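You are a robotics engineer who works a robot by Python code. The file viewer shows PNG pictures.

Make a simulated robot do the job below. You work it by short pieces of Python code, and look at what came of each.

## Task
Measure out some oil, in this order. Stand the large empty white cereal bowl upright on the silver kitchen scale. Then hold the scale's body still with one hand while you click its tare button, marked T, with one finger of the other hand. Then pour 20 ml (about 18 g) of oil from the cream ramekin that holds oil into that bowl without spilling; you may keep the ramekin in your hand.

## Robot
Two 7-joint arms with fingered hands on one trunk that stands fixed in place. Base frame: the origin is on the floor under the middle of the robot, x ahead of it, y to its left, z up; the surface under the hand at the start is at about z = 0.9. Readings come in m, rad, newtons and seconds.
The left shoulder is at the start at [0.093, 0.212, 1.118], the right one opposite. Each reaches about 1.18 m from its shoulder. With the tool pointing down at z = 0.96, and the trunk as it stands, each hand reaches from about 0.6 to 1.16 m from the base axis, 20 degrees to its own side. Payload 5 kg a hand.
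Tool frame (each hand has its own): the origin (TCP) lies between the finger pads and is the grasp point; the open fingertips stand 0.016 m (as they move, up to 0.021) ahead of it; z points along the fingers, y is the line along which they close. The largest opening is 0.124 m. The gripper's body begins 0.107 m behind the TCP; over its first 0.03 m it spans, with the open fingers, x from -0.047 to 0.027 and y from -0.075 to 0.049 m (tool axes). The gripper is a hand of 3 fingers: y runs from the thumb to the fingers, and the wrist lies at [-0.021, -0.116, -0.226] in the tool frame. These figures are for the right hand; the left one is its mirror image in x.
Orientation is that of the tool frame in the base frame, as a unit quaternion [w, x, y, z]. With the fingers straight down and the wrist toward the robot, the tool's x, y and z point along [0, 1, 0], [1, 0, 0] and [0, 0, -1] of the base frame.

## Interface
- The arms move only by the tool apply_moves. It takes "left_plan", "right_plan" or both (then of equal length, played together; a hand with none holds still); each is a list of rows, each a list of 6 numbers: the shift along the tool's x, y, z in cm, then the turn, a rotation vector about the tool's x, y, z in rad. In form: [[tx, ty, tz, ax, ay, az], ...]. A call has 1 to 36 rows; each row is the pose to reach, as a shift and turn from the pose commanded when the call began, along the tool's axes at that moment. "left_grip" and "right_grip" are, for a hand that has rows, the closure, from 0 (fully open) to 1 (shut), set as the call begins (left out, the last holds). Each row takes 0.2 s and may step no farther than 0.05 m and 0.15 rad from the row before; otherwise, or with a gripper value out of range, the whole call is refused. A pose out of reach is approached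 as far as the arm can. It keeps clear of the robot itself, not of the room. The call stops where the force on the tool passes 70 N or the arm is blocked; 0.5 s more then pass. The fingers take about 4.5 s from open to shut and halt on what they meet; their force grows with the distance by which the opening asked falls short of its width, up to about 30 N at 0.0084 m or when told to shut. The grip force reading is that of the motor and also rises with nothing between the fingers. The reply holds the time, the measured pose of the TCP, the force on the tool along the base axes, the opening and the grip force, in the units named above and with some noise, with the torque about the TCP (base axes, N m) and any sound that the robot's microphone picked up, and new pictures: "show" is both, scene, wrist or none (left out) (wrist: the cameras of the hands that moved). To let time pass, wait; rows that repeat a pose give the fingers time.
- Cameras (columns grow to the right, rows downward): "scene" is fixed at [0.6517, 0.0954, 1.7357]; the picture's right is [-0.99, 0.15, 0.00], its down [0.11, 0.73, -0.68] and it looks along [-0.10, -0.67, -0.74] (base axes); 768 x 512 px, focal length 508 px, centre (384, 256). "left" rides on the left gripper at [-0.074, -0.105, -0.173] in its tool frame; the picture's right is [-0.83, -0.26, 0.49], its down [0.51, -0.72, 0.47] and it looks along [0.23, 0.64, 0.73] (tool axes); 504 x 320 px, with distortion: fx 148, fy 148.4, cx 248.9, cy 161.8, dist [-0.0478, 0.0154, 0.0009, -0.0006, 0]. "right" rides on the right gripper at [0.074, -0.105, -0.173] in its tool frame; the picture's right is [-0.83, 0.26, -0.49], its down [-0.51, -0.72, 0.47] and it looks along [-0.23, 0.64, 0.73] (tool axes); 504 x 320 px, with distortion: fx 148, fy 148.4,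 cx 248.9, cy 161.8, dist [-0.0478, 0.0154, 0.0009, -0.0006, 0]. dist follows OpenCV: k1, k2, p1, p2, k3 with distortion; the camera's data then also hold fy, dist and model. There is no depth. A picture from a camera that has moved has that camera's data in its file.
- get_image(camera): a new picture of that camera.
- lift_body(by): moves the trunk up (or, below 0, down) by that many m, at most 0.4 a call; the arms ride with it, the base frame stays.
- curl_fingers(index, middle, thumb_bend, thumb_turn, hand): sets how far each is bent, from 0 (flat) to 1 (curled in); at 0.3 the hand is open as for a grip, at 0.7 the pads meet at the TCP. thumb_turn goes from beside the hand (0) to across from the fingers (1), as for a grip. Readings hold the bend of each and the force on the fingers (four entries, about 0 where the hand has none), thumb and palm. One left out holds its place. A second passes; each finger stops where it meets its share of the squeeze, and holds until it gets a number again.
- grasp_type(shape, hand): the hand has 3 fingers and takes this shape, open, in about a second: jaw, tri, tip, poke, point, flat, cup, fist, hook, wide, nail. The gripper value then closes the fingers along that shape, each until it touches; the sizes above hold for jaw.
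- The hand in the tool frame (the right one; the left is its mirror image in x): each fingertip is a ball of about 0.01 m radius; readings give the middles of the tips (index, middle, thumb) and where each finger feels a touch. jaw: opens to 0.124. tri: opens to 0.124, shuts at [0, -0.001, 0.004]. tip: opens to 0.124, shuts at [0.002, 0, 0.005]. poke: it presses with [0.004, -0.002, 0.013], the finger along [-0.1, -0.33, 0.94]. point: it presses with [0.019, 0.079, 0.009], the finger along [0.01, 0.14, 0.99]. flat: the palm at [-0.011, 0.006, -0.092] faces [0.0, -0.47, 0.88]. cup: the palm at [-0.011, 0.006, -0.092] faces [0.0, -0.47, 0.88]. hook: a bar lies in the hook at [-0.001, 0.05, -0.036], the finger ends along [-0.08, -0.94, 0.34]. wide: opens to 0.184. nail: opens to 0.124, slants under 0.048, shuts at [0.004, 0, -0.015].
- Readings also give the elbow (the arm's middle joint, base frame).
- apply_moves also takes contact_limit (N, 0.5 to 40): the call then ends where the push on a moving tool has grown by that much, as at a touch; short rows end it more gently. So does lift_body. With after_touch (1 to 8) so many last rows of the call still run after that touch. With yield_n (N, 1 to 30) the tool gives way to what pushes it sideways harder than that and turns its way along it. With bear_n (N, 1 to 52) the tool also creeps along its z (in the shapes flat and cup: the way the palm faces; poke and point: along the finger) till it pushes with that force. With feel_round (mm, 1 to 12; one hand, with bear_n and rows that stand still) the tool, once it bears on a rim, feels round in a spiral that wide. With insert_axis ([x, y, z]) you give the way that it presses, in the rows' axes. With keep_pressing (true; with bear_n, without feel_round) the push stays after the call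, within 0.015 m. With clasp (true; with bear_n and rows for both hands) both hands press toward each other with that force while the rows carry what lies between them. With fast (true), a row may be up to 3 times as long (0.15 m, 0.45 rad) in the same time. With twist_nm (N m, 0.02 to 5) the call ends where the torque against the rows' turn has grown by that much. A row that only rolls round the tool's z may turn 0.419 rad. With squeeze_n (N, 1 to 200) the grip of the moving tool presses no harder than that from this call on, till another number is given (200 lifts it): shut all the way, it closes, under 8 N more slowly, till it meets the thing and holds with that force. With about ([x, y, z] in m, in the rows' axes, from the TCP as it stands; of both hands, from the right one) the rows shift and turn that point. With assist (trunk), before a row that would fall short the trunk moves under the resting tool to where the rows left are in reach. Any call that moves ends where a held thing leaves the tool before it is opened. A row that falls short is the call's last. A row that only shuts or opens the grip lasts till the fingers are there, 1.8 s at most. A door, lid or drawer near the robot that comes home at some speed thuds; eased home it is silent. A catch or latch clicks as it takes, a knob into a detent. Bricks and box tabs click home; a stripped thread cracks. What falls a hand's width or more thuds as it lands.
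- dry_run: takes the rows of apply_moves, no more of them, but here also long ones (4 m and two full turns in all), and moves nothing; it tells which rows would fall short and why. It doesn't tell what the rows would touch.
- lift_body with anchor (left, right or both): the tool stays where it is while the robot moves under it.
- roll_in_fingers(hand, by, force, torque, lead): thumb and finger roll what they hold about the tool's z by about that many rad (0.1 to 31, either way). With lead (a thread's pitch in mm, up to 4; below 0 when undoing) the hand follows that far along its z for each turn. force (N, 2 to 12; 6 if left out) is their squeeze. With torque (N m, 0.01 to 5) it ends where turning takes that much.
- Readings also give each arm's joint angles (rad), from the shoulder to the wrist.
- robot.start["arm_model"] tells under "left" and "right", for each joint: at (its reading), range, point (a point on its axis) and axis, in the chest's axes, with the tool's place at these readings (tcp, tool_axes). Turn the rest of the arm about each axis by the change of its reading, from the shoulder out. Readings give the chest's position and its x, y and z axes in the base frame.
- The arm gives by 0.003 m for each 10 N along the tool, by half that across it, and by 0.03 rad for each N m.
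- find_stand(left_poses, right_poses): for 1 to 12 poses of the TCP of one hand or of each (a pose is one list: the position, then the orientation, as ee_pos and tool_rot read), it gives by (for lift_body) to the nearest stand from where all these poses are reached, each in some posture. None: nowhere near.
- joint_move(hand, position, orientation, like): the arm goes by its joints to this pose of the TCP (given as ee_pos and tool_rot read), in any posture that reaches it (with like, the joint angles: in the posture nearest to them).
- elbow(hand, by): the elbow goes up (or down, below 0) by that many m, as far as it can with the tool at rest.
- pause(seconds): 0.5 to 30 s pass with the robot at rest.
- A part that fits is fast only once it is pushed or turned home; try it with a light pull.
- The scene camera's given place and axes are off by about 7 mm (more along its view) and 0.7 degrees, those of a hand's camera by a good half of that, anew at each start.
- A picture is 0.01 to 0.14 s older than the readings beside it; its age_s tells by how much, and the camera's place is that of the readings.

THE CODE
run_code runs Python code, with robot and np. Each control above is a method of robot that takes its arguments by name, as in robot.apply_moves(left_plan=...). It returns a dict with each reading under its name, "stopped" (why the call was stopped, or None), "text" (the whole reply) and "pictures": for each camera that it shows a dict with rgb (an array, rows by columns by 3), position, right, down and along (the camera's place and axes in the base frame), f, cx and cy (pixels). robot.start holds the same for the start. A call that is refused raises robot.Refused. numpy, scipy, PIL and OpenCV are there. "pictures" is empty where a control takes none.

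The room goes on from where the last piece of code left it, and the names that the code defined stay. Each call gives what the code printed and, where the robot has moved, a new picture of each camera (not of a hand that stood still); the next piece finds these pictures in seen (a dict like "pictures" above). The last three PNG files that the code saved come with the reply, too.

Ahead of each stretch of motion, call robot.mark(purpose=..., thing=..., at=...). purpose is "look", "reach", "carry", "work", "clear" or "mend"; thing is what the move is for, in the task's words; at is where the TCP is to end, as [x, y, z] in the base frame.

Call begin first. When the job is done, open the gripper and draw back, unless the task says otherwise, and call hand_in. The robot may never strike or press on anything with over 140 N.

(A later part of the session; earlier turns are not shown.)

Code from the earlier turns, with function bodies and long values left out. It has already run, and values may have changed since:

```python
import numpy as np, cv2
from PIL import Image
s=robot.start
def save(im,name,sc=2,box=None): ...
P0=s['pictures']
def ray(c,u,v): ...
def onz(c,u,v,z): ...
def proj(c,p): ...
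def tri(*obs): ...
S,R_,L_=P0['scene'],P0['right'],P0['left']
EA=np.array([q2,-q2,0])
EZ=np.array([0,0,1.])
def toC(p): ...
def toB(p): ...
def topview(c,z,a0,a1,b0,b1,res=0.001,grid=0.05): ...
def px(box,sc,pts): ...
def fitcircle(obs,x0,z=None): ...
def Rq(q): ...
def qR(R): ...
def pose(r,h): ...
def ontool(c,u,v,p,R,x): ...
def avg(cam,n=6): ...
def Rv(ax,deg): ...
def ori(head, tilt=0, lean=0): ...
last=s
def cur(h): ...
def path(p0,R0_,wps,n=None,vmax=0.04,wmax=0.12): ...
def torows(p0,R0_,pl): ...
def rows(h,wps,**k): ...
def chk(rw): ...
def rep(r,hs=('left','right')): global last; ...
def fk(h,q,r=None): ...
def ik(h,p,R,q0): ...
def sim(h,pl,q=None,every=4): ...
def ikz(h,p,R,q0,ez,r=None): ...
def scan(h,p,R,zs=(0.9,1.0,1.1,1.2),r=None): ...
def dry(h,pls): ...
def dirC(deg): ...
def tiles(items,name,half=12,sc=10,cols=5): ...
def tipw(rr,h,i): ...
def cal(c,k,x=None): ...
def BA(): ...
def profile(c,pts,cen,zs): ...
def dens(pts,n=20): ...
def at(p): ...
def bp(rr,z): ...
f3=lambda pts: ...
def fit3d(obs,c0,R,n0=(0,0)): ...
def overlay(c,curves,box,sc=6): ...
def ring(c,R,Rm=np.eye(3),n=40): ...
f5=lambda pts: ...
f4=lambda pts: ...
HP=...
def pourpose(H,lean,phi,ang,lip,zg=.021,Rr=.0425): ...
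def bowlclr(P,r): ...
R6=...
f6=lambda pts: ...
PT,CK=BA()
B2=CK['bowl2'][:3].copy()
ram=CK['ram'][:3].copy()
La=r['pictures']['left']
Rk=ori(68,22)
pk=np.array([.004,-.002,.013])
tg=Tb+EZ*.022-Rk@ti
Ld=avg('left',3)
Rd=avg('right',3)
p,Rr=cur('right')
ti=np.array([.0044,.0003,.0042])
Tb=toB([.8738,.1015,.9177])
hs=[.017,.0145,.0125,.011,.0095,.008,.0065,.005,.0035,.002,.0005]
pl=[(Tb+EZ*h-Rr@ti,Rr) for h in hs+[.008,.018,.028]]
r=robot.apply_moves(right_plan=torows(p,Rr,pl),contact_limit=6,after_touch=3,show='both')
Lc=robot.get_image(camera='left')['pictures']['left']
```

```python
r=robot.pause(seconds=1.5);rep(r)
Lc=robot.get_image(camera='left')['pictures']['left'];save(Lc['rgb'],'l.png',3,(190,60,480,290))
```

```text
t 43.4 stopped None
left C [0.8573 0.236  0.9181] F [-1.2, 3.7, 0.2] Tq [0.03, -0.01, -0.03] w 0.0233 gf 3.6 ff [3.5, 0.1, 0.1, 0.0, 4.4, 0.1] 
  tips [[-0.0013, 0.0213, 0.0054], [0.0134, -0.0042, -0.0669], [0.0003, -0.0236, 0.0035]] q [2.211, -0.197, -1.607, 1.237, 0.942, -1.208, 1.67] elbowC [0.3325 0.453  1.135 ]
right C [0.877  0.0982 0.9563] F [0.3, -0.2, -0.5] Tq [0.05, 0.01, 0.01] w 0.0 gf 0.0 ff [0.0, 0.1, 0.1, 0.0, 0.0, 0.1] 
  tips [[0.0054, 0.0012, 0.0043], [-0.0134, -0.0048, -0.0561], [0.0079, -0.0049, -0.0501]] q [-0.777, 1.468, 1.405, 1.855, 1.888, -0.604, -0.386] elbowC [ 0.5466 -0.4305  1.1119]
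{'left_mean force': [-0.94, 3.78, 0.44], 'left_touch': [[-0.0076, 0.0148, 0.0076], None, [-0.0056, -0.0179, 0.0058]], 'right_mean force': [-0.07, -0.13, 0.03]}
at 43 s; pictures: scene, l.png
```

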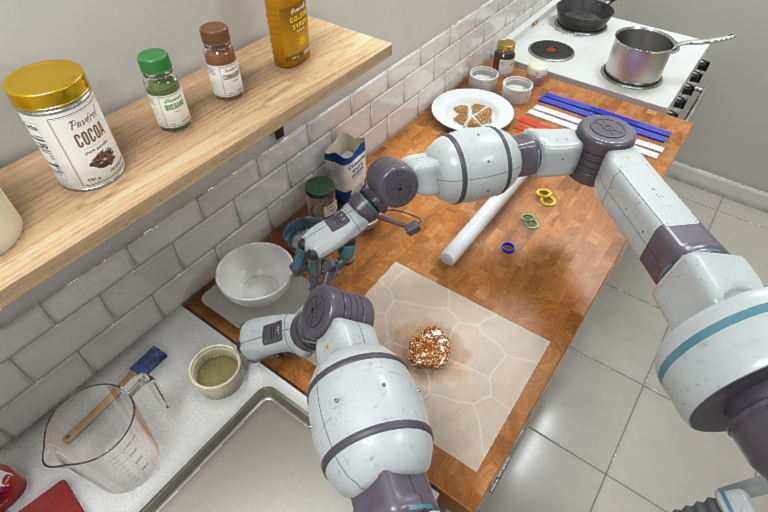

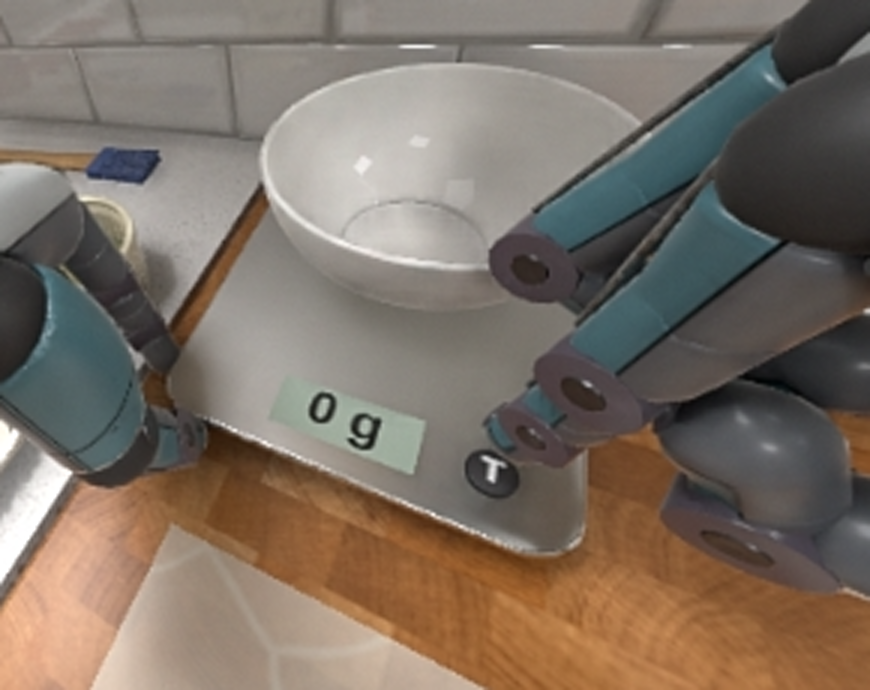

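```python
disp=PT['disp']
LEAN=58
def segd(p,a,b):
    t=np.clip((p-a)@(b-a)/((b-a)@(b-a)),0,1);return np.linalg.norm(p-a-t*(b-a))
for H,phi in [(32,32),(25,30),(38,35),(30,40),(20,25)]:
    q=np.array(last['left_joint angles']);print(H,phi)
    for ang in (0,35,45,55):
        d=dirC(H-90-phi);lip=B2-d*.017-EA*.005+EZ*(.06 if ang==0 else .032)
        p,R,Q,d=pourpose(H,LEAN,phi,ang,lip,zg=.017)
        q,e=ikz('left',p,R,q,1.12);pts_=fk('left',q)[2]
        p0_,R0_=cur('left');c=dict(cal(Ld,'L'));M=R@R0_.T
        c['position']=p+M@(c['position']-p0_)
        for k in ('right','down','along'): c[k]=M@c[k]
        occ=min([segd(p+R@np.array(a),S['position'],disp)-b for a,b in HP.values()]+[segd((pts_[4]+pts_[5])/2,S['position'],disp)-.075])
        print('  ',ang,'e%.3f'%e,q.round(2),'cam',toC(c['position']).round(2),'disp px',proj(c,disp)[0].round(),'lip',proj(c,lip)[0].round(),'occ %.3f'%occ,'clr %.3f'%min(bowlclr(p+R@np.array(a),b) for a,b in HP.values()),'maxa %.3f'%max(toC(p+R@np.array(a))[0]+b for a,b in HP.values()))
def camat(h,p,R):
    c=dict(cal(P0[h],h[0].upper()));p0_,R0_=pose(s,h);M=R@R0_.T
    c['position']=p+M@(c['position']-p0_)
    for k in ('right','down','along'): c[k]=M@c[k]
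    return c
for w,H,t in [([.90,-.03,1.02],25,30),([.92,-.02,1.03],15,35),([.88,-.02,1.02],35,30),([.93,-.03,1.02],5,30)]:
    c=camat('right',toB(w),ori(H,t));print(w,H,t,toC(c['position']),proj(c,[disp,B2,B2+EZ*.04]).round().tolist(),toC(toB(w)+ori(H,t)@[-.021,-.116,-.226]))
```

```text
32 32
   0 e0.000 [ 2.18 -0.22 -1.54  0.91  1.43 -0.47  1.34] cam [0.82 0.25 1.18] disp px [230. 301.] lip [278. 197.] occ 0.007 clr 0.028 maxa 1.031
   35 e0.000 [ 2.16 -0.31 -1.39  0.93  0.86 -0.8   1.22] cam [0.82 0.16 1.18] disp px [285. 313.] lip [278. 197.] occ -0.022 clr 0.018 maxa 1.031
   45 e0.000 [ 2.16 -0.35 -1.36  0.93  0.72 -0.89  1.15] cam [0.82 0.13 1.17] disp px [299. 316.] lip [278. 197.] occ 0.001 clr 0.021 maxa 1.031
   55 e0.000 [ 2.16 -0.39 -1.34  0.93  0.6  -0.97  1.07] cam [0.82 0.1  1.16] disp px [314. 318.] lip [278. 197.] occ 0.006 clr 0.025 maxa 1.031
25 30
   0 e0.000 [ 2.17 -0.27 -1.53  0.75  1.87 -0.49  0.85] cam [0.83 0.27 1.18] disp px [238. 302.] lip [278. 196.] occ 0.037 clr 0.027 maxa 1.039
   35 e0.000 [ 2.16 -0.33 -1.36  0.84  1.04 -0.74  0.96] cam [0.82 0.17 1.18] disp px [294. 311.] lip [278. 196.] occ -0.012 clr 0.018 maxa 1.038
   45 e0.000 [ 2.16 -0.36 -1.32  0.86  0.87 -0.82  0.93] cam [0.82 0.15 1.18] disp px [309. 313.] lip [278. 196.] occ -0.002 clr 0.022 maxa 1.038
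   55 e0.000 [ 2.16 -0.39 -1.31  0.88  0.72 -0.89  0.89] cam [0.82 0.12 1.17] disp px [324. 315.] lip [278. 196.] occ -0.003 clr 0.026 maxa 1.037
38 35
   0 e0.000 [ 2.18 -0.2  -1.54  1.    1.11 -0.52  1.7 ] cam [0.81 0.23 1.18] disp px [223. 300.] lip [278. 198.] occ -0.018 clr 0.029 maxa 1.025
   35 e0.000 [ 2.17 -0.3  -1.42  0.99  0.72 -0.86  1.41] cam [0.82 0.14 1.17] disp px [276. 316.] lip [278. 198.] occ -0.020 clr 0.017 maxa 1.025
   45 e0.000 [ 2.16 -0.34 -1.39  0.98  0.61 -0.95  1.31] cam [0.82 0.11 1.17] disp px [291. 320.] lip [278. 198.] occ 0.008 clr 0.020 maxa 1.026
   55 e0.000 [ 2.16 -0.39 -1.38  0.97  0.51 -1.02  1.21] cam [0.82 0.09 1.16] disp px [306. 323.] lip [278. 198.] occ 0.016 clr 0.024 maxa 1.026
30 40
   0 e0.000 [ 2.17 -0.26 -1.53  0.81  1.61 -0.47  1.14] cam [0.83 0.25 1.18] disp px [230. 310.] lip [278. 200.] occ 0.018 clr 0.030 maxa 1.042
   35 e0.000 [ 2.17 -0.29 -1.45  0.93  0.87 -0.66  1.22] cam [0.82 0.17 1.16] disp px [289. 331.] lip [278. 200.] occ -0.033 clr 0.018 maxa 1.041
   45 e0.000 [ 2.17 -0.31 -1.43  0.95  0.72 -0.73  1.19] cam [0.81 0.14 1.16] disp px [306. 336.] lip [278. 200.] occ -0.024 clr 0.020 maxa 1.040
   55 e0.000 [ 2.17 -0.33 -1.42  0.98  0.58 -0.79  1.15] cam [0.81 0.12 1.14] disp px [323. 341.] lip [278. 200.] occ -0.005 clr 0.023 maxa 1.038
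20 25
   0 e0.000 [ 2.17 -0.32 -1.52  0.63  2.12 -0.57  0.55] cam [0.84 0.28 1.18] disp px [244. 299.] lip [278. 194.] occ 0.057 clr 0.026 maxa 1.040
   35 e0.000 [ 2.16 -0.36 -1.29  0.74  1.17 -0.78  0.74] cam [0.83 0.18 1.19] disp px [299. 302.] lip [278. 194.] occ 0.003 clr 0.019 maxa 1.039
   45 e0.000 [ 2.15 -0.39 -1.24  0.77  0.96 -0.86  0.73] cam [0.82 0.16 1.18] disp px [313. 303.] lip [278. 194.] occ -0.012 clr 0.024 maxa 1.039
   55 e0.000 [ 2.25 -0.4  -1.43  0.79  0.98 -0.84  0.79] cam [0.82 0.13 1.18] disp px [327. 303.] lip [278. 194.] occ -0.020 clr 0.029 maxa 1.038
[0.9, -0.03, 1.02] 25 30 [ 0.7143 -0.0432  1.1188] [[127.0, 165.0], [189.0, 135.0], [197.0, 120.0]] [ 0.7154 -0.1392  1.1577]
[0.92, -0.02, 1.03] 15 35 [ 0.7271 -0.0028  1.1133] [[88.0, 190.0], [166.0, 144.0], [175.0, 126.0]] [ 0.7084 -0.0984  1.1486]
[0.88, -0.02, 1.02] 35 30 [ 0.6994 -0.0653  1.1188] [[157.0, 165.0], [211.0, 143.0], [219.0, 129.0]] [ 0.7172 -0.1596  1.1577]
[0.93, -0.03, 1.02] 5 30 [0.7509 0.0211 1.1188] [[53.0, 197.0], [145.0, 132.0], [153.0, 111.0]] [ 0.7192 -0.0695  1.1577]
at 43 s; pictures: none, as the robot has not moved
```

```python
p,Rr=pose(s,'right')
for n,(u,v,x) in dict(mpip=(808,254,-.012),mdip=(805,293,-.009),ipip=(845,278,.022),idip=(831,311,.018),tip_=(998,280,.012)).items(): print(n,ontool(cal(S,'S'),u/2,v/2,p,Rr,x))
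hp,e=tri((cal(S,'S'),149,377),(cal(L_,'L'),*px((290,70),6,[(216,228)])[0]));print('handle top',toC(hp),e)
HG=78;Rg=ori(HG,0,LEAN)
gl=np.array([ram[0],ram[1],.929])-Rg[:,2]*.001
w1=toB([.825,.285,1.015]);Rw1=ori(58,0,36)
prel=gl-Rg[:,2]*.06+EZ*.012
plL=path(*cur('left'),[(cur('left')[0]+EZ*.035-EA*.008,ori(46,1,20)),(w1,Rw1)],n=12)
q=sim('left',plL+path(w1,Rw1,[(prel,Rg),(gl,Rg)]),None,6)
wr=toB([.925,-.005,1.005]);Rwr=ori(28,30)
plR=path(*cur('right'),[(toB([.885,.06,.99]),ori(58,24)),(wr,Rwr)],n=12);sim('right',plR,None,6)
rl=torows(*cur('left'),plL);rr_=torows(*cur('right'),plR);print(chk(rl),chk(rr_))
t=robot.dry_run(left_plan=rl,right_plan=rr_)['text'];print(t)
if t.startswith('every'):
    robot.mark(purpose='clear',thing='silver kitchen scale',at=at(w1))
    r=robot.apply_moves(left_plan=[[0]*6],left_grip=0.65);rep(r,['left'])
    r=robot.apply_moves(left_plan=rl,right_plan=rr_,show='both');rep(r)
    save(r['pictures']['right']['rgb'],'r.png',6,(80,80,280,220))
```

```text
mpip [-0.012   0.0756 -0.045 ]
mdip [-0.009   0.0774 -0.0123]
ipip [ 0.022   0.0544 -0.0447]
idip [ 0.018   0.0624 -0.0134]
tip_ [ 0.012  -0.0685 -0.0232]
handle top [0.9227 0.4237 1.0255] [0.0032, 0.0032]
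0 0.0 [ 2.21 -0.19 -1.6   1.24  0.95 -1.21  1.67] elb [0.33 0.45 1.13] fore [0.47 0.4  1.13] wr [0.71 0.21 1.12]
6 0.0 [ 2.24 -0.1  -1.52  1.39  0.91 -1.25  1.87] elb [0.31 0.49 1.15] fore [0.44 0.43 1.16] wr [0.67 0.23 1.18]
12 0.0 [ 2.22  0.   -1.49  1.49  0.82 -1.25  2.06] elb [0.28 0.53 1.14] fore [0.41 0.46 1.16] wr [0.63 0.27 1.18]
18 0.0 [ 2.03 -0.03 -1.53  1.43  0.32 -1.23  2.59] elb [0.28 0.51 1.05] fore [0.42 0.45 1.05] wr [0.65 0.27 1.05]
20 0.0 [ 2.   -0.09 -1.55  1.31  0.3  -1.18  2.59] elb [0.3  0.49 1.04] fore [0.44 0.43 1.03] wr [0.68 0.26 1.03]
0 0.0 [-0.78  1.46  1.41  1.86  1.87 -0.6  -0.37] elb [ 0.54 -0.43  1.11] fore [ 0.65 -0.34  1.11] wr [ 0.82 -0.09  1.12]
6 0.0 [-0.76  1.32  1.48  2.01  1.23 -0.61  0.37] elb [ 0.49 -0.48  1.1 ] fore [ 0.6  -0.38  1.11] wr [ 0.77 -0.14  1.15]
11 0.0 [-0.69  1.31  1.41  2.06  0.79 -0.74  0.84] elb [ 0.49 -0.48  1.09] fore [ 0.59 -0.38  1.11] wr [ 0.75 -0.12  1.14]
(12, np.float64(1.44), np.float64(0.051)) (12, np.float64(2.06), np.float64(0.079))
every row is in reach
left fingertips at the last pose, as now bent (base frame): [[0.806, -0.383, 1.013], [0.77, -0.336, 1.061], [0.762, -0.391, 1.012]]
right fingertips at the last pose, as now bent (base frame): [[0.655, -0.654, 1.003], [0.617, -0.661, 1.054], [0.626, -0.642, 1.047]]
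t 44.8 stopped None
left C [0.8576 0.2359 0.9177] F [-0.8, 0.1, 0.6] Tq [0.0, 0.02, -0.04] w 0.0432 gf 0.1 ff [0.0, 0.0, 0.1, 0.1, 0.0, 0.0] 
  tips [[-0.0009, 0.032, 0.0049], [0.0132, -0.0049, -0.058], [-0.0002, -0.0337, 0.0042]] q [2.21, -0.197, -1.607, 1.236, 0.942, -1.208, 1.67] elbowC [0.3325 0.453  1.135 ]
{'left_mean force': [-0.2, 1.41, 0.29], 'right_mean force': [-0.06, -0.09, -0.05], "left joints allow a turn about the tool's z of": [2.094, -0.698]}
t 47.7 stopped None
left C [0.8263 0.2853 1.0154] F [1.2, -0.2, -0.1] Tq [0.01, 0.06, -0.06] w 0.0449 gf 0.0 ff [0.0, 0.0, 0.0, 0.0, 0.1, 0.1] 
  tips [[-0.0009, 0.032, 0.0049], [0.013, -0.0035, -0.0572], [-0.0002, -0.0337, 0.0042]] q [2.227, -0.005, -1.492, 1.485, 0.841, -1.248, 2.039] elbowC [0.2808 0.5245 1.1468]
right C [ 0.925  -0.0049  1.0065] F [0.5, -0.2, -0.1] Tq [-0.02, -0.01, 0.01] w 0.0 gf 0.0 ff [0.0, 0.0, 0.0, 0.0, 0.1, 0.0] 
  tips [[0.0054, 0.0012, 0.0043], [-0.0134, -0.0048, -0.0561], [0.0079, -0.0049, -0.0501]] q [-0.735, 1.306, 1.445, 2.063, 0.805, -0.73, 0.841] elbowC [ 0.4859 -0.4768  1.0933]
{"left joints allow a turn about the tool's z of": [3.316, -1.745], "right joints allow a turn about the tool's z of": [2.269, -3.491]}
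at 48 s; pictures: scene, right, left, r.png
```

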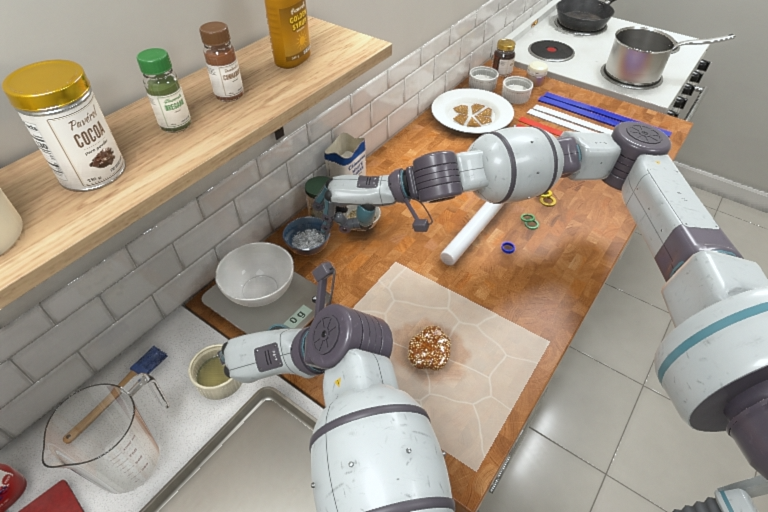

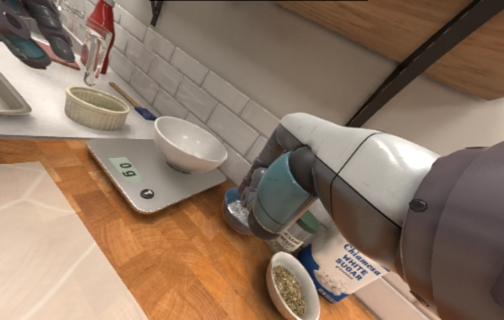

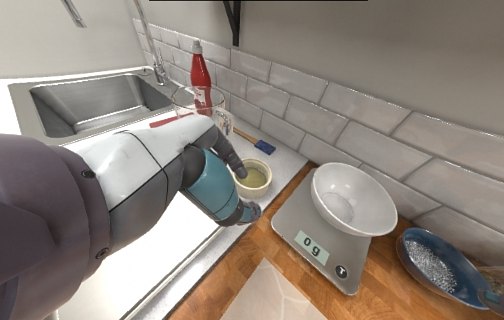

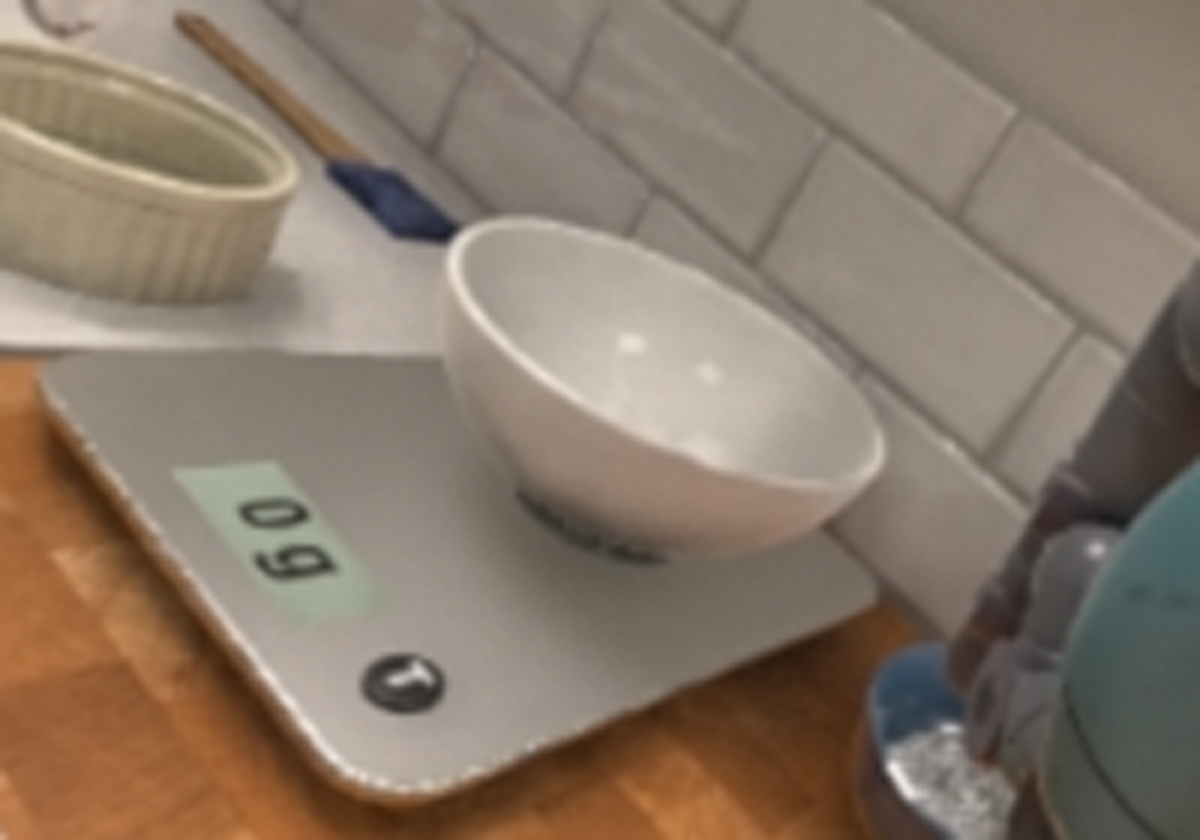

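```python
robot.mark(purpose='reach',thing='cream ramekin that holds oil',at=at(gl))
r=robot.grasp_type(shape='jaw',hand='left');rep(r,['left'])
rw=rows('left',[(prel,Rg)],n=8);print(chk(rw))
r=robot.apply_moves(left_plan=rw,left_grip=0.14,squeeze_n=14,show='both');rep(r,['left'])
print([toC(tipw(last,'left',i)) for i in range(3)])
S7=avg('scene',2);R7=avg('right',2);L7=avg('left',2)
tips=np.array(last['left_fingertips'])@Rg.T+gl;print(toC(tips))
cv=[ring(ram,.0448),tips]
Image.fromarray(np.hstack([overlay(cal(S7,'S'),cv,(120,310,280,440),5),overlay(cal(L7,'L'),cv,(190,110,350,240),5)])).save('o.png')
Image.fromarray(overlay(cal(R7,'R'),cv+[ring(B2,.076)],(0,20,240,200),5)).save('o2.png')
```

```text
t 48.6 stopped None
left C [0.8264 0.2853 1.0152] F [-0.5, 0.1, 0.9] Tq [0.0, -0.01, 0.02] w 0.1132 gf 0.0 ff [0.1, 0.0, 0.0, 0.0, 0.0, 0.0] 
  tips [[-0.0076, 0.0704, 0.0038], [0.0159, 0.067, 0.0051], [-0.0003, -0.0706, 0.0019]] q [2.229, -0.005, -1.492, 1.485, 0.841, -1.248, 2.037] elbowC [0.2808 0.5245 1.1468]
(8, np.float64(1.26), np.float64(0.086))
t 50.6 stopped None
left C [0.8528 0.3417 0.9755] F [0.7, -0.8, -0.2] Tq [-0.03, -0.02, 0.03] w 0.1067 gf 0.0 ff [0.1, 0.1, 0.1, 0.1, 0.1, 0.0] 
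  tips [[-0.0083, 0.0631, 0.005], [0.0159, 0.063, 0.005], [-0.0005, -0.0636, 0.0043]] q [2.053, 0.014, -1.518, 1.517, 0.349, -1.279, 2.594] elbowC [0.2715 0.5281 1.0605]
{"left joints allow a turn about the tool's z of": [1.745, -1.571]}
[array([0.8744, 0.4016, 0.9798]), array([0.8619, 0.4041, 0.9592]), array([0.8433, 0.2787, 0.9738])]
[[0.9251 0.3914 0.9339]
 [0.9126 0.3939 0.9134]
 [0.8942 0.2684 0.9277]]
at 51 s; pictures: scene, left, o.png, o2.png
```

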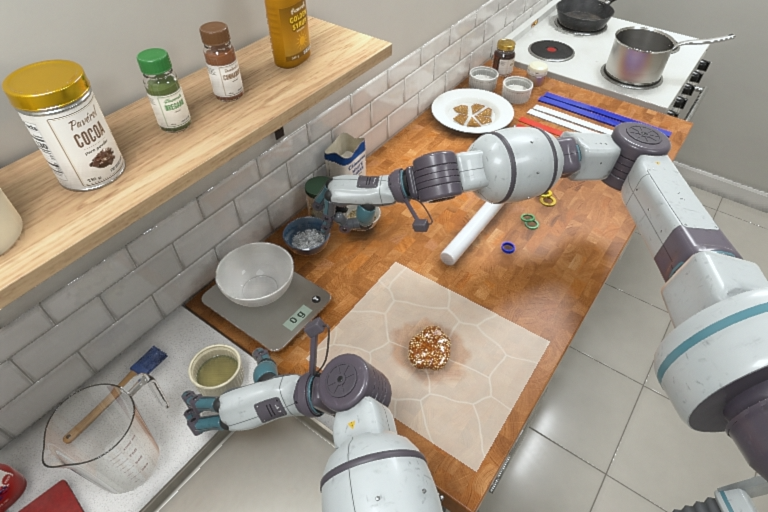

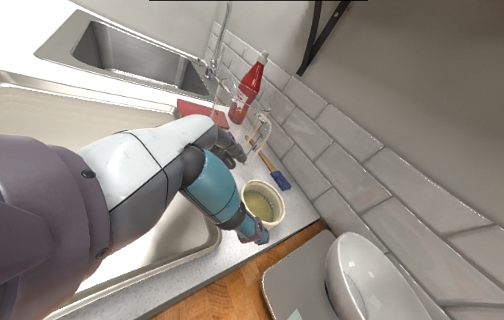

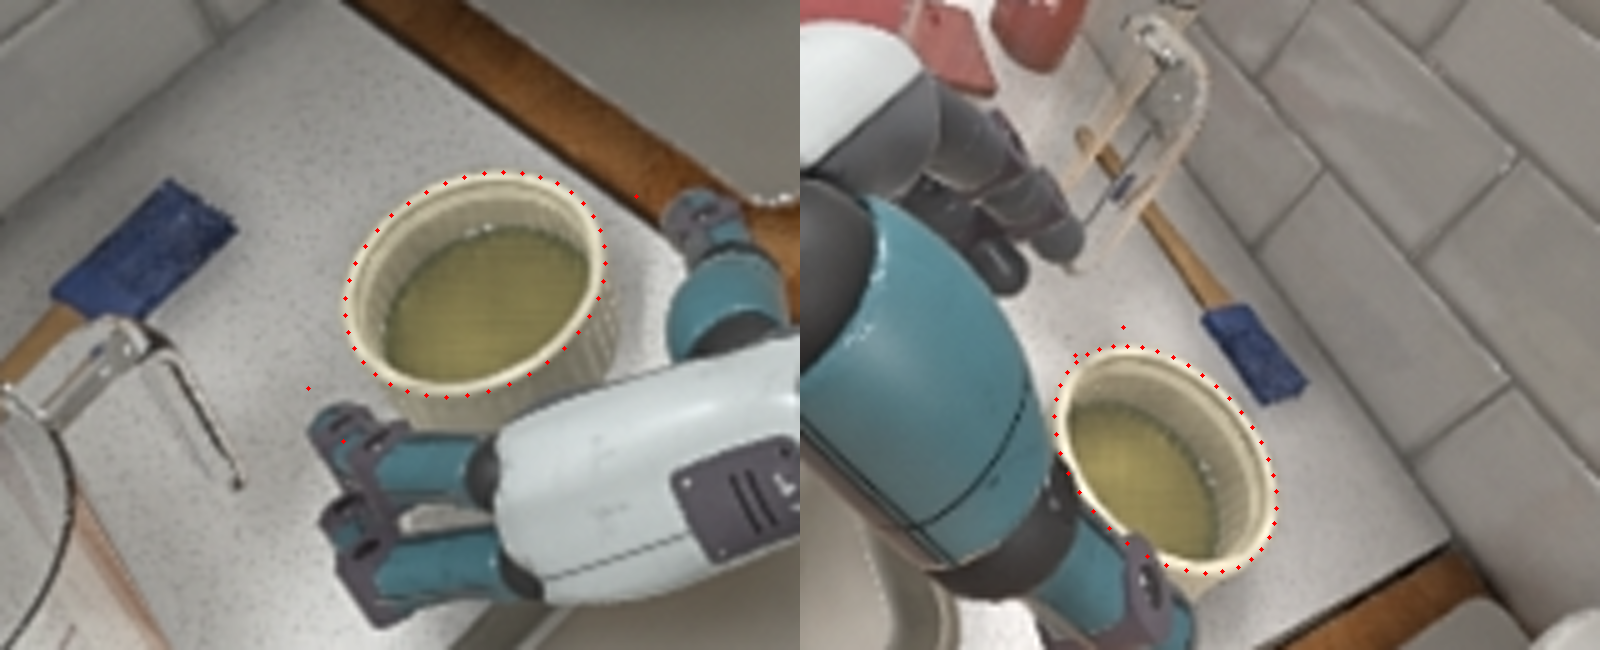

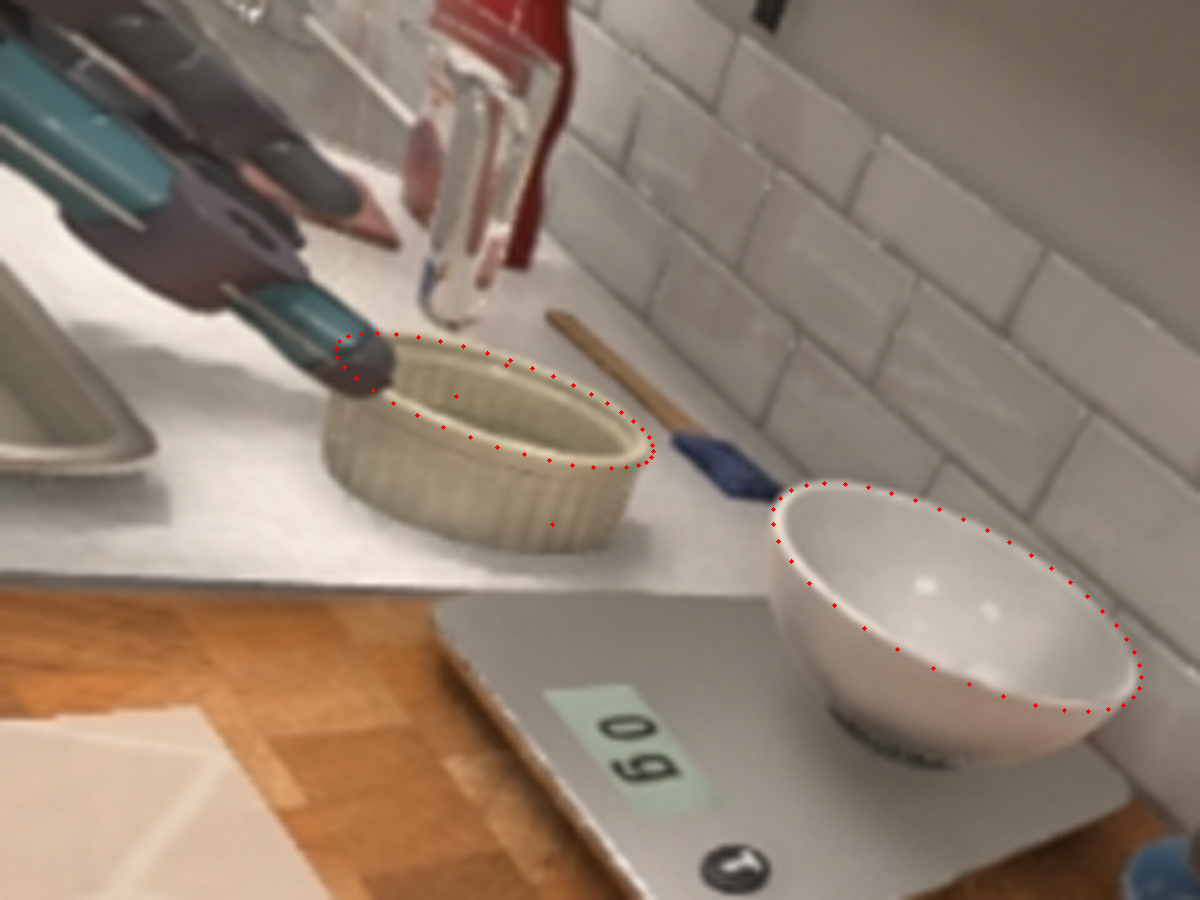

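```python
gl=np.array([ram[0],ram[1],.9298])+dirC(HG-90)*.0005
robot.mark(purpose='reach',thing='cream ramekin that holds oil',at=at(gl))
r=robot.apply_moves(left_plan=rows('left',[(gl,Rg)],n=12),contact_limit=3,show='both');rep(r,['left'])
print([toC(tipw(last,'left',i)) for i in range(3)])
if r['stopped'] is None and max(r['left_finger forces'])<.8:
    r=robot.apply_moves(left_plan=[[0]*6],left_grip=1.0,squeeze_n=14,show='both');rep(r,['left'])
    print([toC(tipw(last,'left',i)) for i in range(3)])
S8=avg('scene',2);R8=avg('right',2);L8=avg('left',2);r8=dict(last)
cv=[ring(ram,.0448)]
Image.fromarray(np.hstack([overlay(cal(S8,'S'),cv,(120,310,280,440),5),overlay(cal(L8,'L'),cv,(180,130,340,260),5)])).save('o.png')
Image.fromarray(overlay(cal(R8,'R'),cv,(0,20,240,200),5)).save('o2.png')
```

```text
t 54.1 stopped None
left C [0.9053 0.331  0.9292] F [-0.4, 1.2, 0.6] Tq [0.0, 0.01, -0.02] w 0.1067 gf 0.1 ff [0.0, 0.0, 0.0, 0.0, 0.1, 0.0] 
  tips [[-0.0083, 0.0631, 0.005], [0.0159, 0.063, 0.005], [-0.0005, -0.0636, 0.0043]] q [2.011, -0.096, -1.553, 1.311, 0.309, -1.178, 2.594] elbowC [0.3026 0.4878 1.0412]
{"left joints allow a turn about the tool's z of": [1.745, -1.396]}
[array([0.927 , 0.3909, 0.9336]), array([0.9144, 0.3935, 0.9132]), array([0.8958, 0.268 , 0.9272])]
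t 55.9 stopped None
left C [0.9055 0.3312 0.9291] F [0.3, 1.0, 0.6] Tq [-0.03, -0.01, -0.02] w 0.0812 gf 14.0 ff [8.8, 3.9, 0.1, 0.0, 12.0, 0.0] 
  tips [[-0.0082, 0.049, 0.0058], [0.016, 0.0485, 0.0036], [0.0, -0.0516, 0.0034]] q [2.011, -0.096, -1.553, 1.309, 0.309, -1.178, 2.594] elbowC [0.3026 0.4878 1.0412]
{'left_mean force': [0.12, -0.05, 0.13], 'left_touch': [[-0.0091, 0.0417, 0.0037], [0.0157, 0.0405, 0.0041], [-0.0001, -0.0434, 0.0043]], 'right_mean force': [-0.04, 0.05, 0.22], "left joints allow a turn about the tool's z of": [1.745, -1.396]}
[array([0.9249, 0.3772, 0.933 ]), array([0.9103, 0.3798, 0.9137]), array([0.8975, 0.2802, 0.9272])]
at 56 s; pictures: scene, left, o.png, o2.png
```

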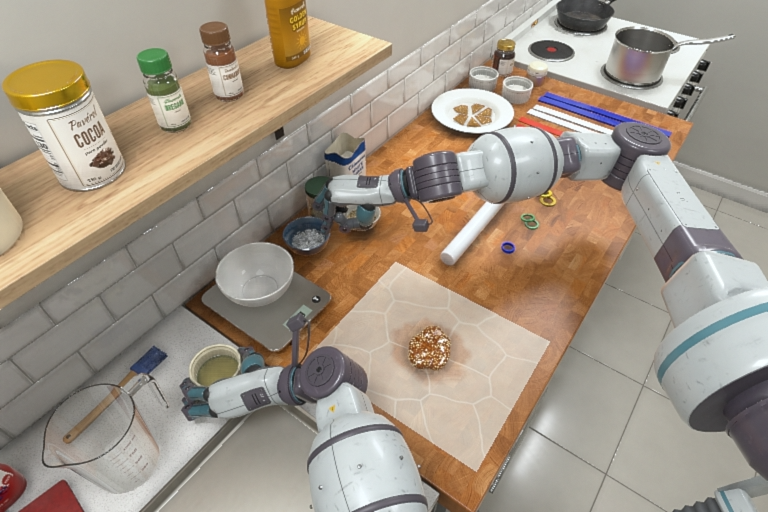

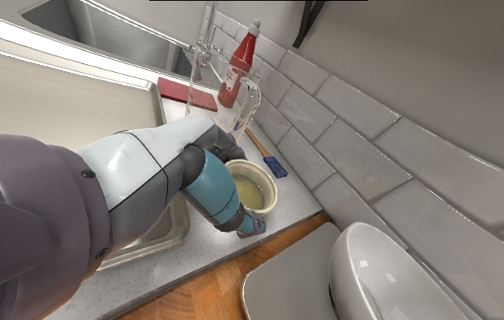

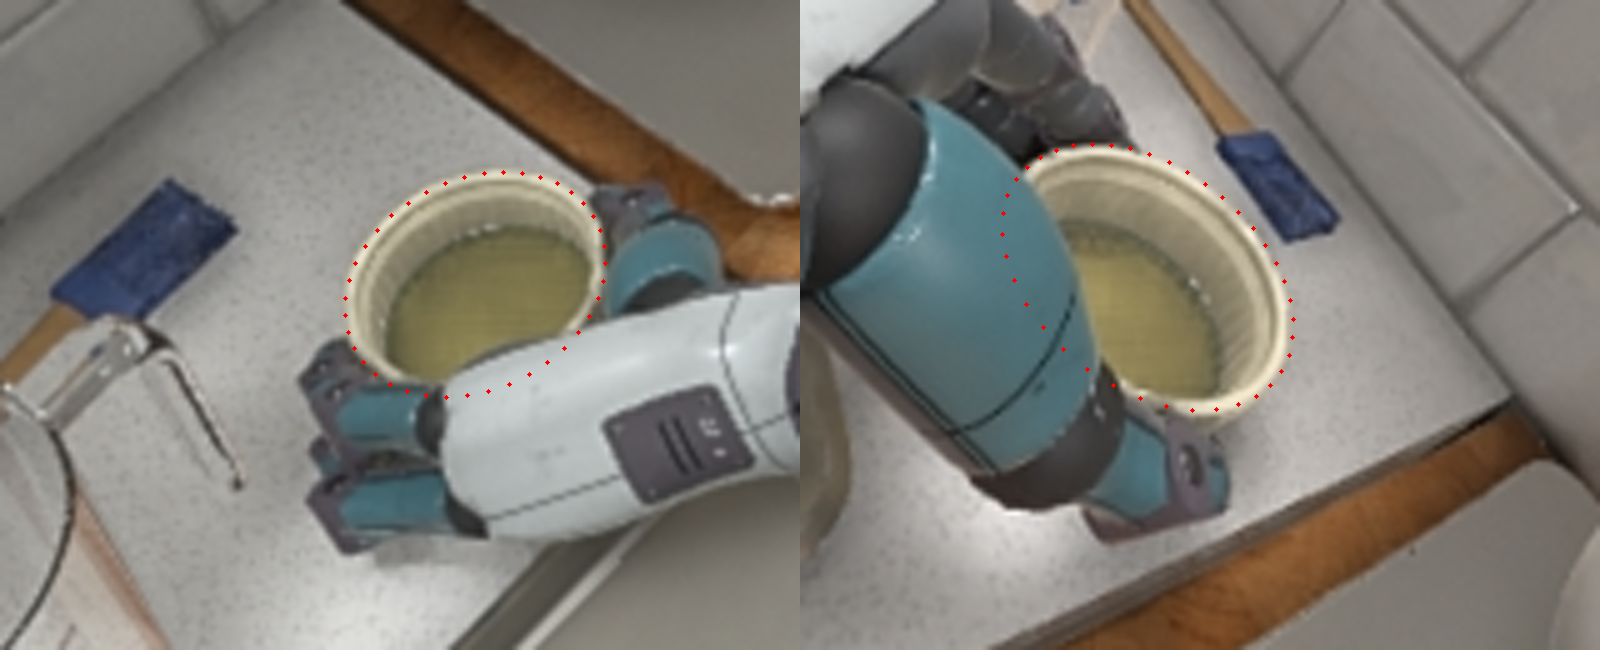

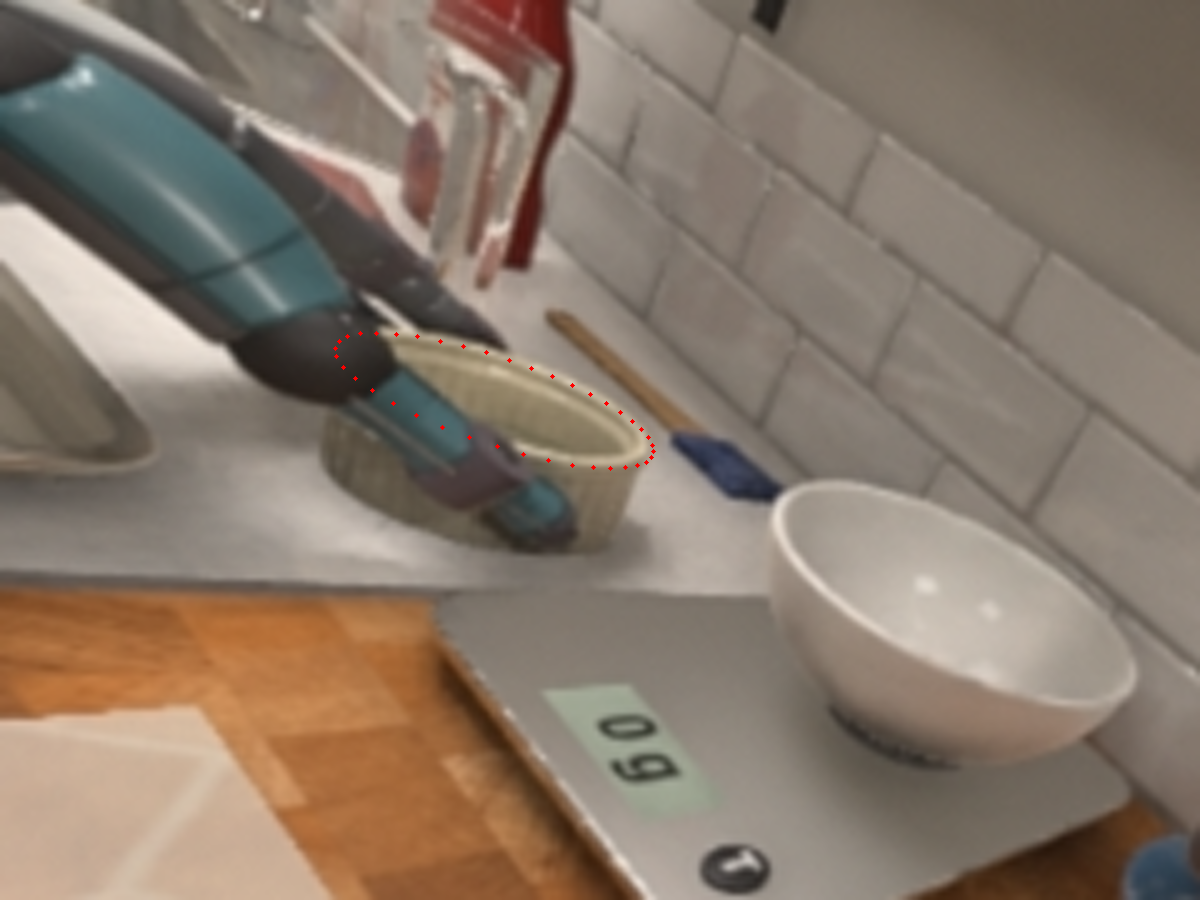

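```python
pg,Rgm=cur('left');ram0=ram+toB([-.0005,-.001,0])
rimT=Rgm.T@(ram0-pg)   # rim centre in tool frame
HPd,PHI=32,30
dP=dirC(HPd-90-PHI);axP=np.cross(EZ,dP)
Rup=Rv(EZ,HPd-HG)@Rgm
lipT=rimT+Rup.T@dP*.0435
def ppose(ang):
    h=np.interp(ang,[0,20,35,60],[.062,.045,.032,.028])
    lip=B2-dP*.017-EA*.003+EZ*h;R=Rv(axP,ang)@Rup
    return lip-R@lipT,R
def up(c,H): R=Rv(EZ,H-HG)@Rgm;return toB(c)-R@rimT,R
body=(np.vstack([ring(ram0,.045),ring(ram0-EZ*.02,.043),ring(ram0-EZ*.044,.041),ring(ram0-EZ*.044,.02)])-pg)@Rgm
def clr(p,R):
    P=np.vstack([body,[a for a,b in HP.values()]])@R.T+p;rr=np.r_[np.zeros(len(body)),[b for a,b in HP.values()]]
    rd=np.linalg.norm((P-B2)[:,:2],axis=1);cb_=(np.hypot(rd-.074,P[:,2]-.983)-.003-rr).min()
    ch=min(segd(x,toB([.9185,.4276,.93]),toB([.922,.424,1.03]))-.007-b for x,b in zip(P,rr))
    cj=min(segd(x,toB([.917,.53,.93]),toB([.917,.53,1.03]))-.065-b for x,b in zip(P,rr))
    return round(cb_,3),round(ch,3),round(cj,3)
c0=toC(ram0)
wps=[up(c0+[-.002,-.004,.03],HG),up([.905,.30,1.03],66),up([.94,.25,1.052],48),ppose(6),ppose(20)]
pl=path(pg,Rgm,wps,n=26)
for i,(p,R) in enumerate(pl): 
    if i%2: print(i,toC(p),clr(p,R))
print([clr(*ppose(a)) for a in (25,30,35,40,45,50,55)])
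rw=torows(pg,Rgm,pl);print(chk(rw));q=sim('left',pl+[ppose(a) for a in (30,40,50,55)],None,5)
print(dry('left',pl+[ppose(a) for a in (30,40,45,50,55)]))
```

```text
1 [0.9049 0.3308 0.9354] (np.float64(0.078), np.float64(0.03), np.float64(0.063))
3 [0.9036 0.3283 0.9536] (np.float64(0.068), np.float64(0.031), np.float64(0.065))
5 [0.904  0.3202 0.9823] (np.float64(0.058), np.float64(0.038), np.float64(0.068))
7 [0.9063 0.3033 1.0126] (np.float64(0.05), np.float64(0.042), np.float64(0.078))
9 [0.914  0.285  1.0259] (np.float64(0.033), np.float64(0.046), np.float64(0.09))
11 [0.9295 0.2648 1.0347] (np.float64(0.021), np.float64(0.06), np.float64(0.104))
13 [0.9447 0.2466 1.0371] (np.float64(0.022), np.float64(0.072), np.float64(0.113))
15 [0.9618 0.2274 1.0348] (np.float64(0.019), np.float64(0.086), np.float64(0.129))
17 [0.9745 0.214  1.032 ] (np.float64(0.017), np.float64(0.102), np.float64(0.144))
19 [0.9755 0.213  1.0312] (np.float64(0.015), np.float64(0.111), np.float64(0.152))
21 [0.9755 0.2134 1.0308] (np.float64(0.014), np.float64(0.118), np.float64(0.158))
23 [0.9754 0.2139 1.0307] (np.float64(0.013), np.float64(0.123), np.float64(0.162))
25 [0.9754 0.2141 1.0307] (np.float64(0.012), np.float64(0.125), np.float64(0.164))
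[(np.float64(0.011), np.float64(0.133), np.float64(0.172)), (np.float64(0.009), np.float64(0.143), np.float64(0.181)), (np.float64(0.008), np.float64(0.153), np.float64(0.19)), (np.float64(0.009), np.float64(0.162), np.float64(0.202)), (np.float64(0.011), np.float64(0.164), np.float64(0.21)), (np.float64(0.012), np.float64(0.167), np.float64(0.214)), (np.float64(0.014), np.float64(0.171), np.float64(0.218))]
(26, np.float64(1.91), np.float64(0.059))
0 0.0 [ 2.01 -0.1  -1.55  1.31  0.31 -1.18  2.59] elb [0.3  0.49 1.04] fore [0.44 0.43 1.04] wr [0.68 0.26 1.03]
5 0.0 [ 2.07 -0.08 -1.51  1.35  0.39 -1.15  2.51] elb [0.3  0.5  1.07] fore [0.44 0.44 1.07] wr [0.68 0.27 1.08]
10 0.0 [ 2.13 -0.07 -1.48  1.3   0.6  -0.88  2.24] elb [0.3 0.5 1.1] fore [0.44 0.45 1.11] wr [0.69 0.29 1.13]
15 0.0 [ 2.17 -0.18 -1.5   1.05  0.99 -0.6   1.75] elb [0.33 0.46 1.12] fore [0.47 0.43 1.12] wr [0.74 0.3  1.14]
20 0.0 [ 2.19 -0.26 -1.49  0.9   1.22 -0.6   1.31] elb [0.35 0.42 1.13] fore [0.49 0.41 1.14] wr [0.77 0.3  1.16]
25 0.0 [ 2.23 -0.28 -1.53  0.9   1.18 -0.63  1.31] elb [0.35 0.42 1.14] fore [0.49 0.4  1.15] wr [0.77 0.28 1.17]
29 0.0001 [ 2.36 -0.4  -1.67  0.88  0.92 -0.84  1.22] elb [0.37 0.36 1.19] fore [0.51 0.32 1.2 ] wr [0.78 0.18 1.2 ]
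every row is in reach
at 56 s; pictures: scene
```

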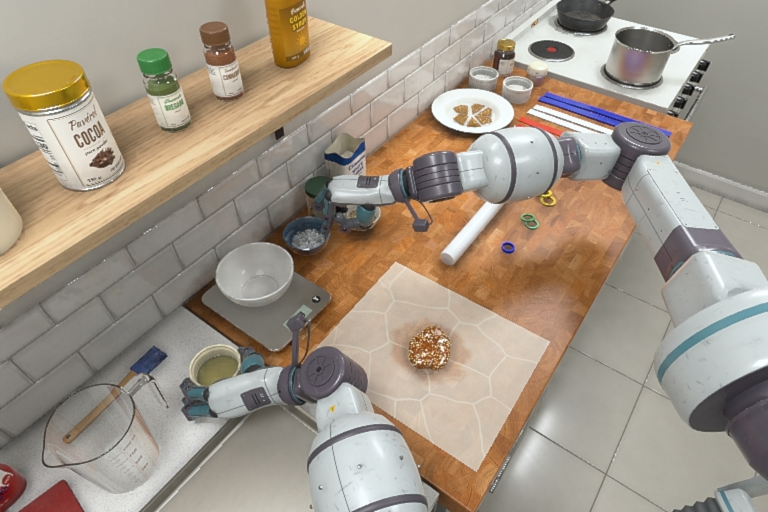

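```python
def ppose(ang):
    h=np.interp(ang,[0,20,35,60],[.064,.049,.037,.029])
    lip=B2-dP*.017-EA*.003+EZ*h;R=Rv(axP,ang)@Rup
    return lip-R@lipT,R
wps=[up(c0+[-.002,-.004,.03],HG),up([.905,.30,1.03],66),up([.94,.25,1.054],48),ppose(6),ppose(20)]
pl=path(pg,Rgm,wps,n=28)
robot.mark(purpose='carry',thing='cream ramekin that holds oil',at=at(ppose(20)[0]))
r=robot.apply_moves(left_plan=torows(pg,Rgm,pl),show='both');rep(r,['left'])
def state():
    p,R=cur('left');M=R@Rgm.T;n=M[:,2]
    print('tilt %.1f side %.1f lip'%(np.degrees(np.arctan2(n@dP,n[2])),np.degrees(np.arcsin(n@axP))),toC(p+R@lipT));return p,R,M
def look(ov=True):
    p,R,M=state();cv=[ring(p+R@rimT,.0448,M)] if ov else []
    cs={k:robot.get_image(camera=k)['pictures'][k] for k in ('scene','left','right')}
    Image.fromarray(np.vstack([np.hstack([overlay(cal(cs['scene'],'S'),cv,(170,220,330,350),5),overlay(cal(cs['left'],'L'),cv,(190,130,350,260),5)]),
      np.pad(overlay(cal(cs['right'],'R'),cv,(80,50,250,195),6),((0,0),(0,580),(0,0)))])).save('o.png');return cs
cs=look()
```

```text
t 62.0 stopped None
left C [0.9749 0.2138 1.0334] F [0.7, 0.8, -2.5] Tq [-0.05, 0.05, 0.01] w 0.081 gf 14.4 ff [8.9, 4.4, 0.0, 0.0, 13.7, 0.1] 
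  tips [[-0.0079, 0.048, 0.0056], [0.0156, 0.0474, 0.0047], [0.0005, -0.0522, 0.0043]] q [2.26, -0.274, -1.581, 0.902, 1.213, -0.609, 1.335] elbowC [0.3502 0.4184 1.1555]
{'left_touch': [[-0.0083, 0.0413, 0.0043], [0.0162, 0.0401, 0.0039], [-0.0013, -0.0445, 0.004]], "left joints allow a turn about the tool's z of": [0.349, -0.524]}
tilt 20.2 side -0.3 lip [0.9745 0.1683 1.0324]
at 62 s; pictures: scene, left, o.png
```

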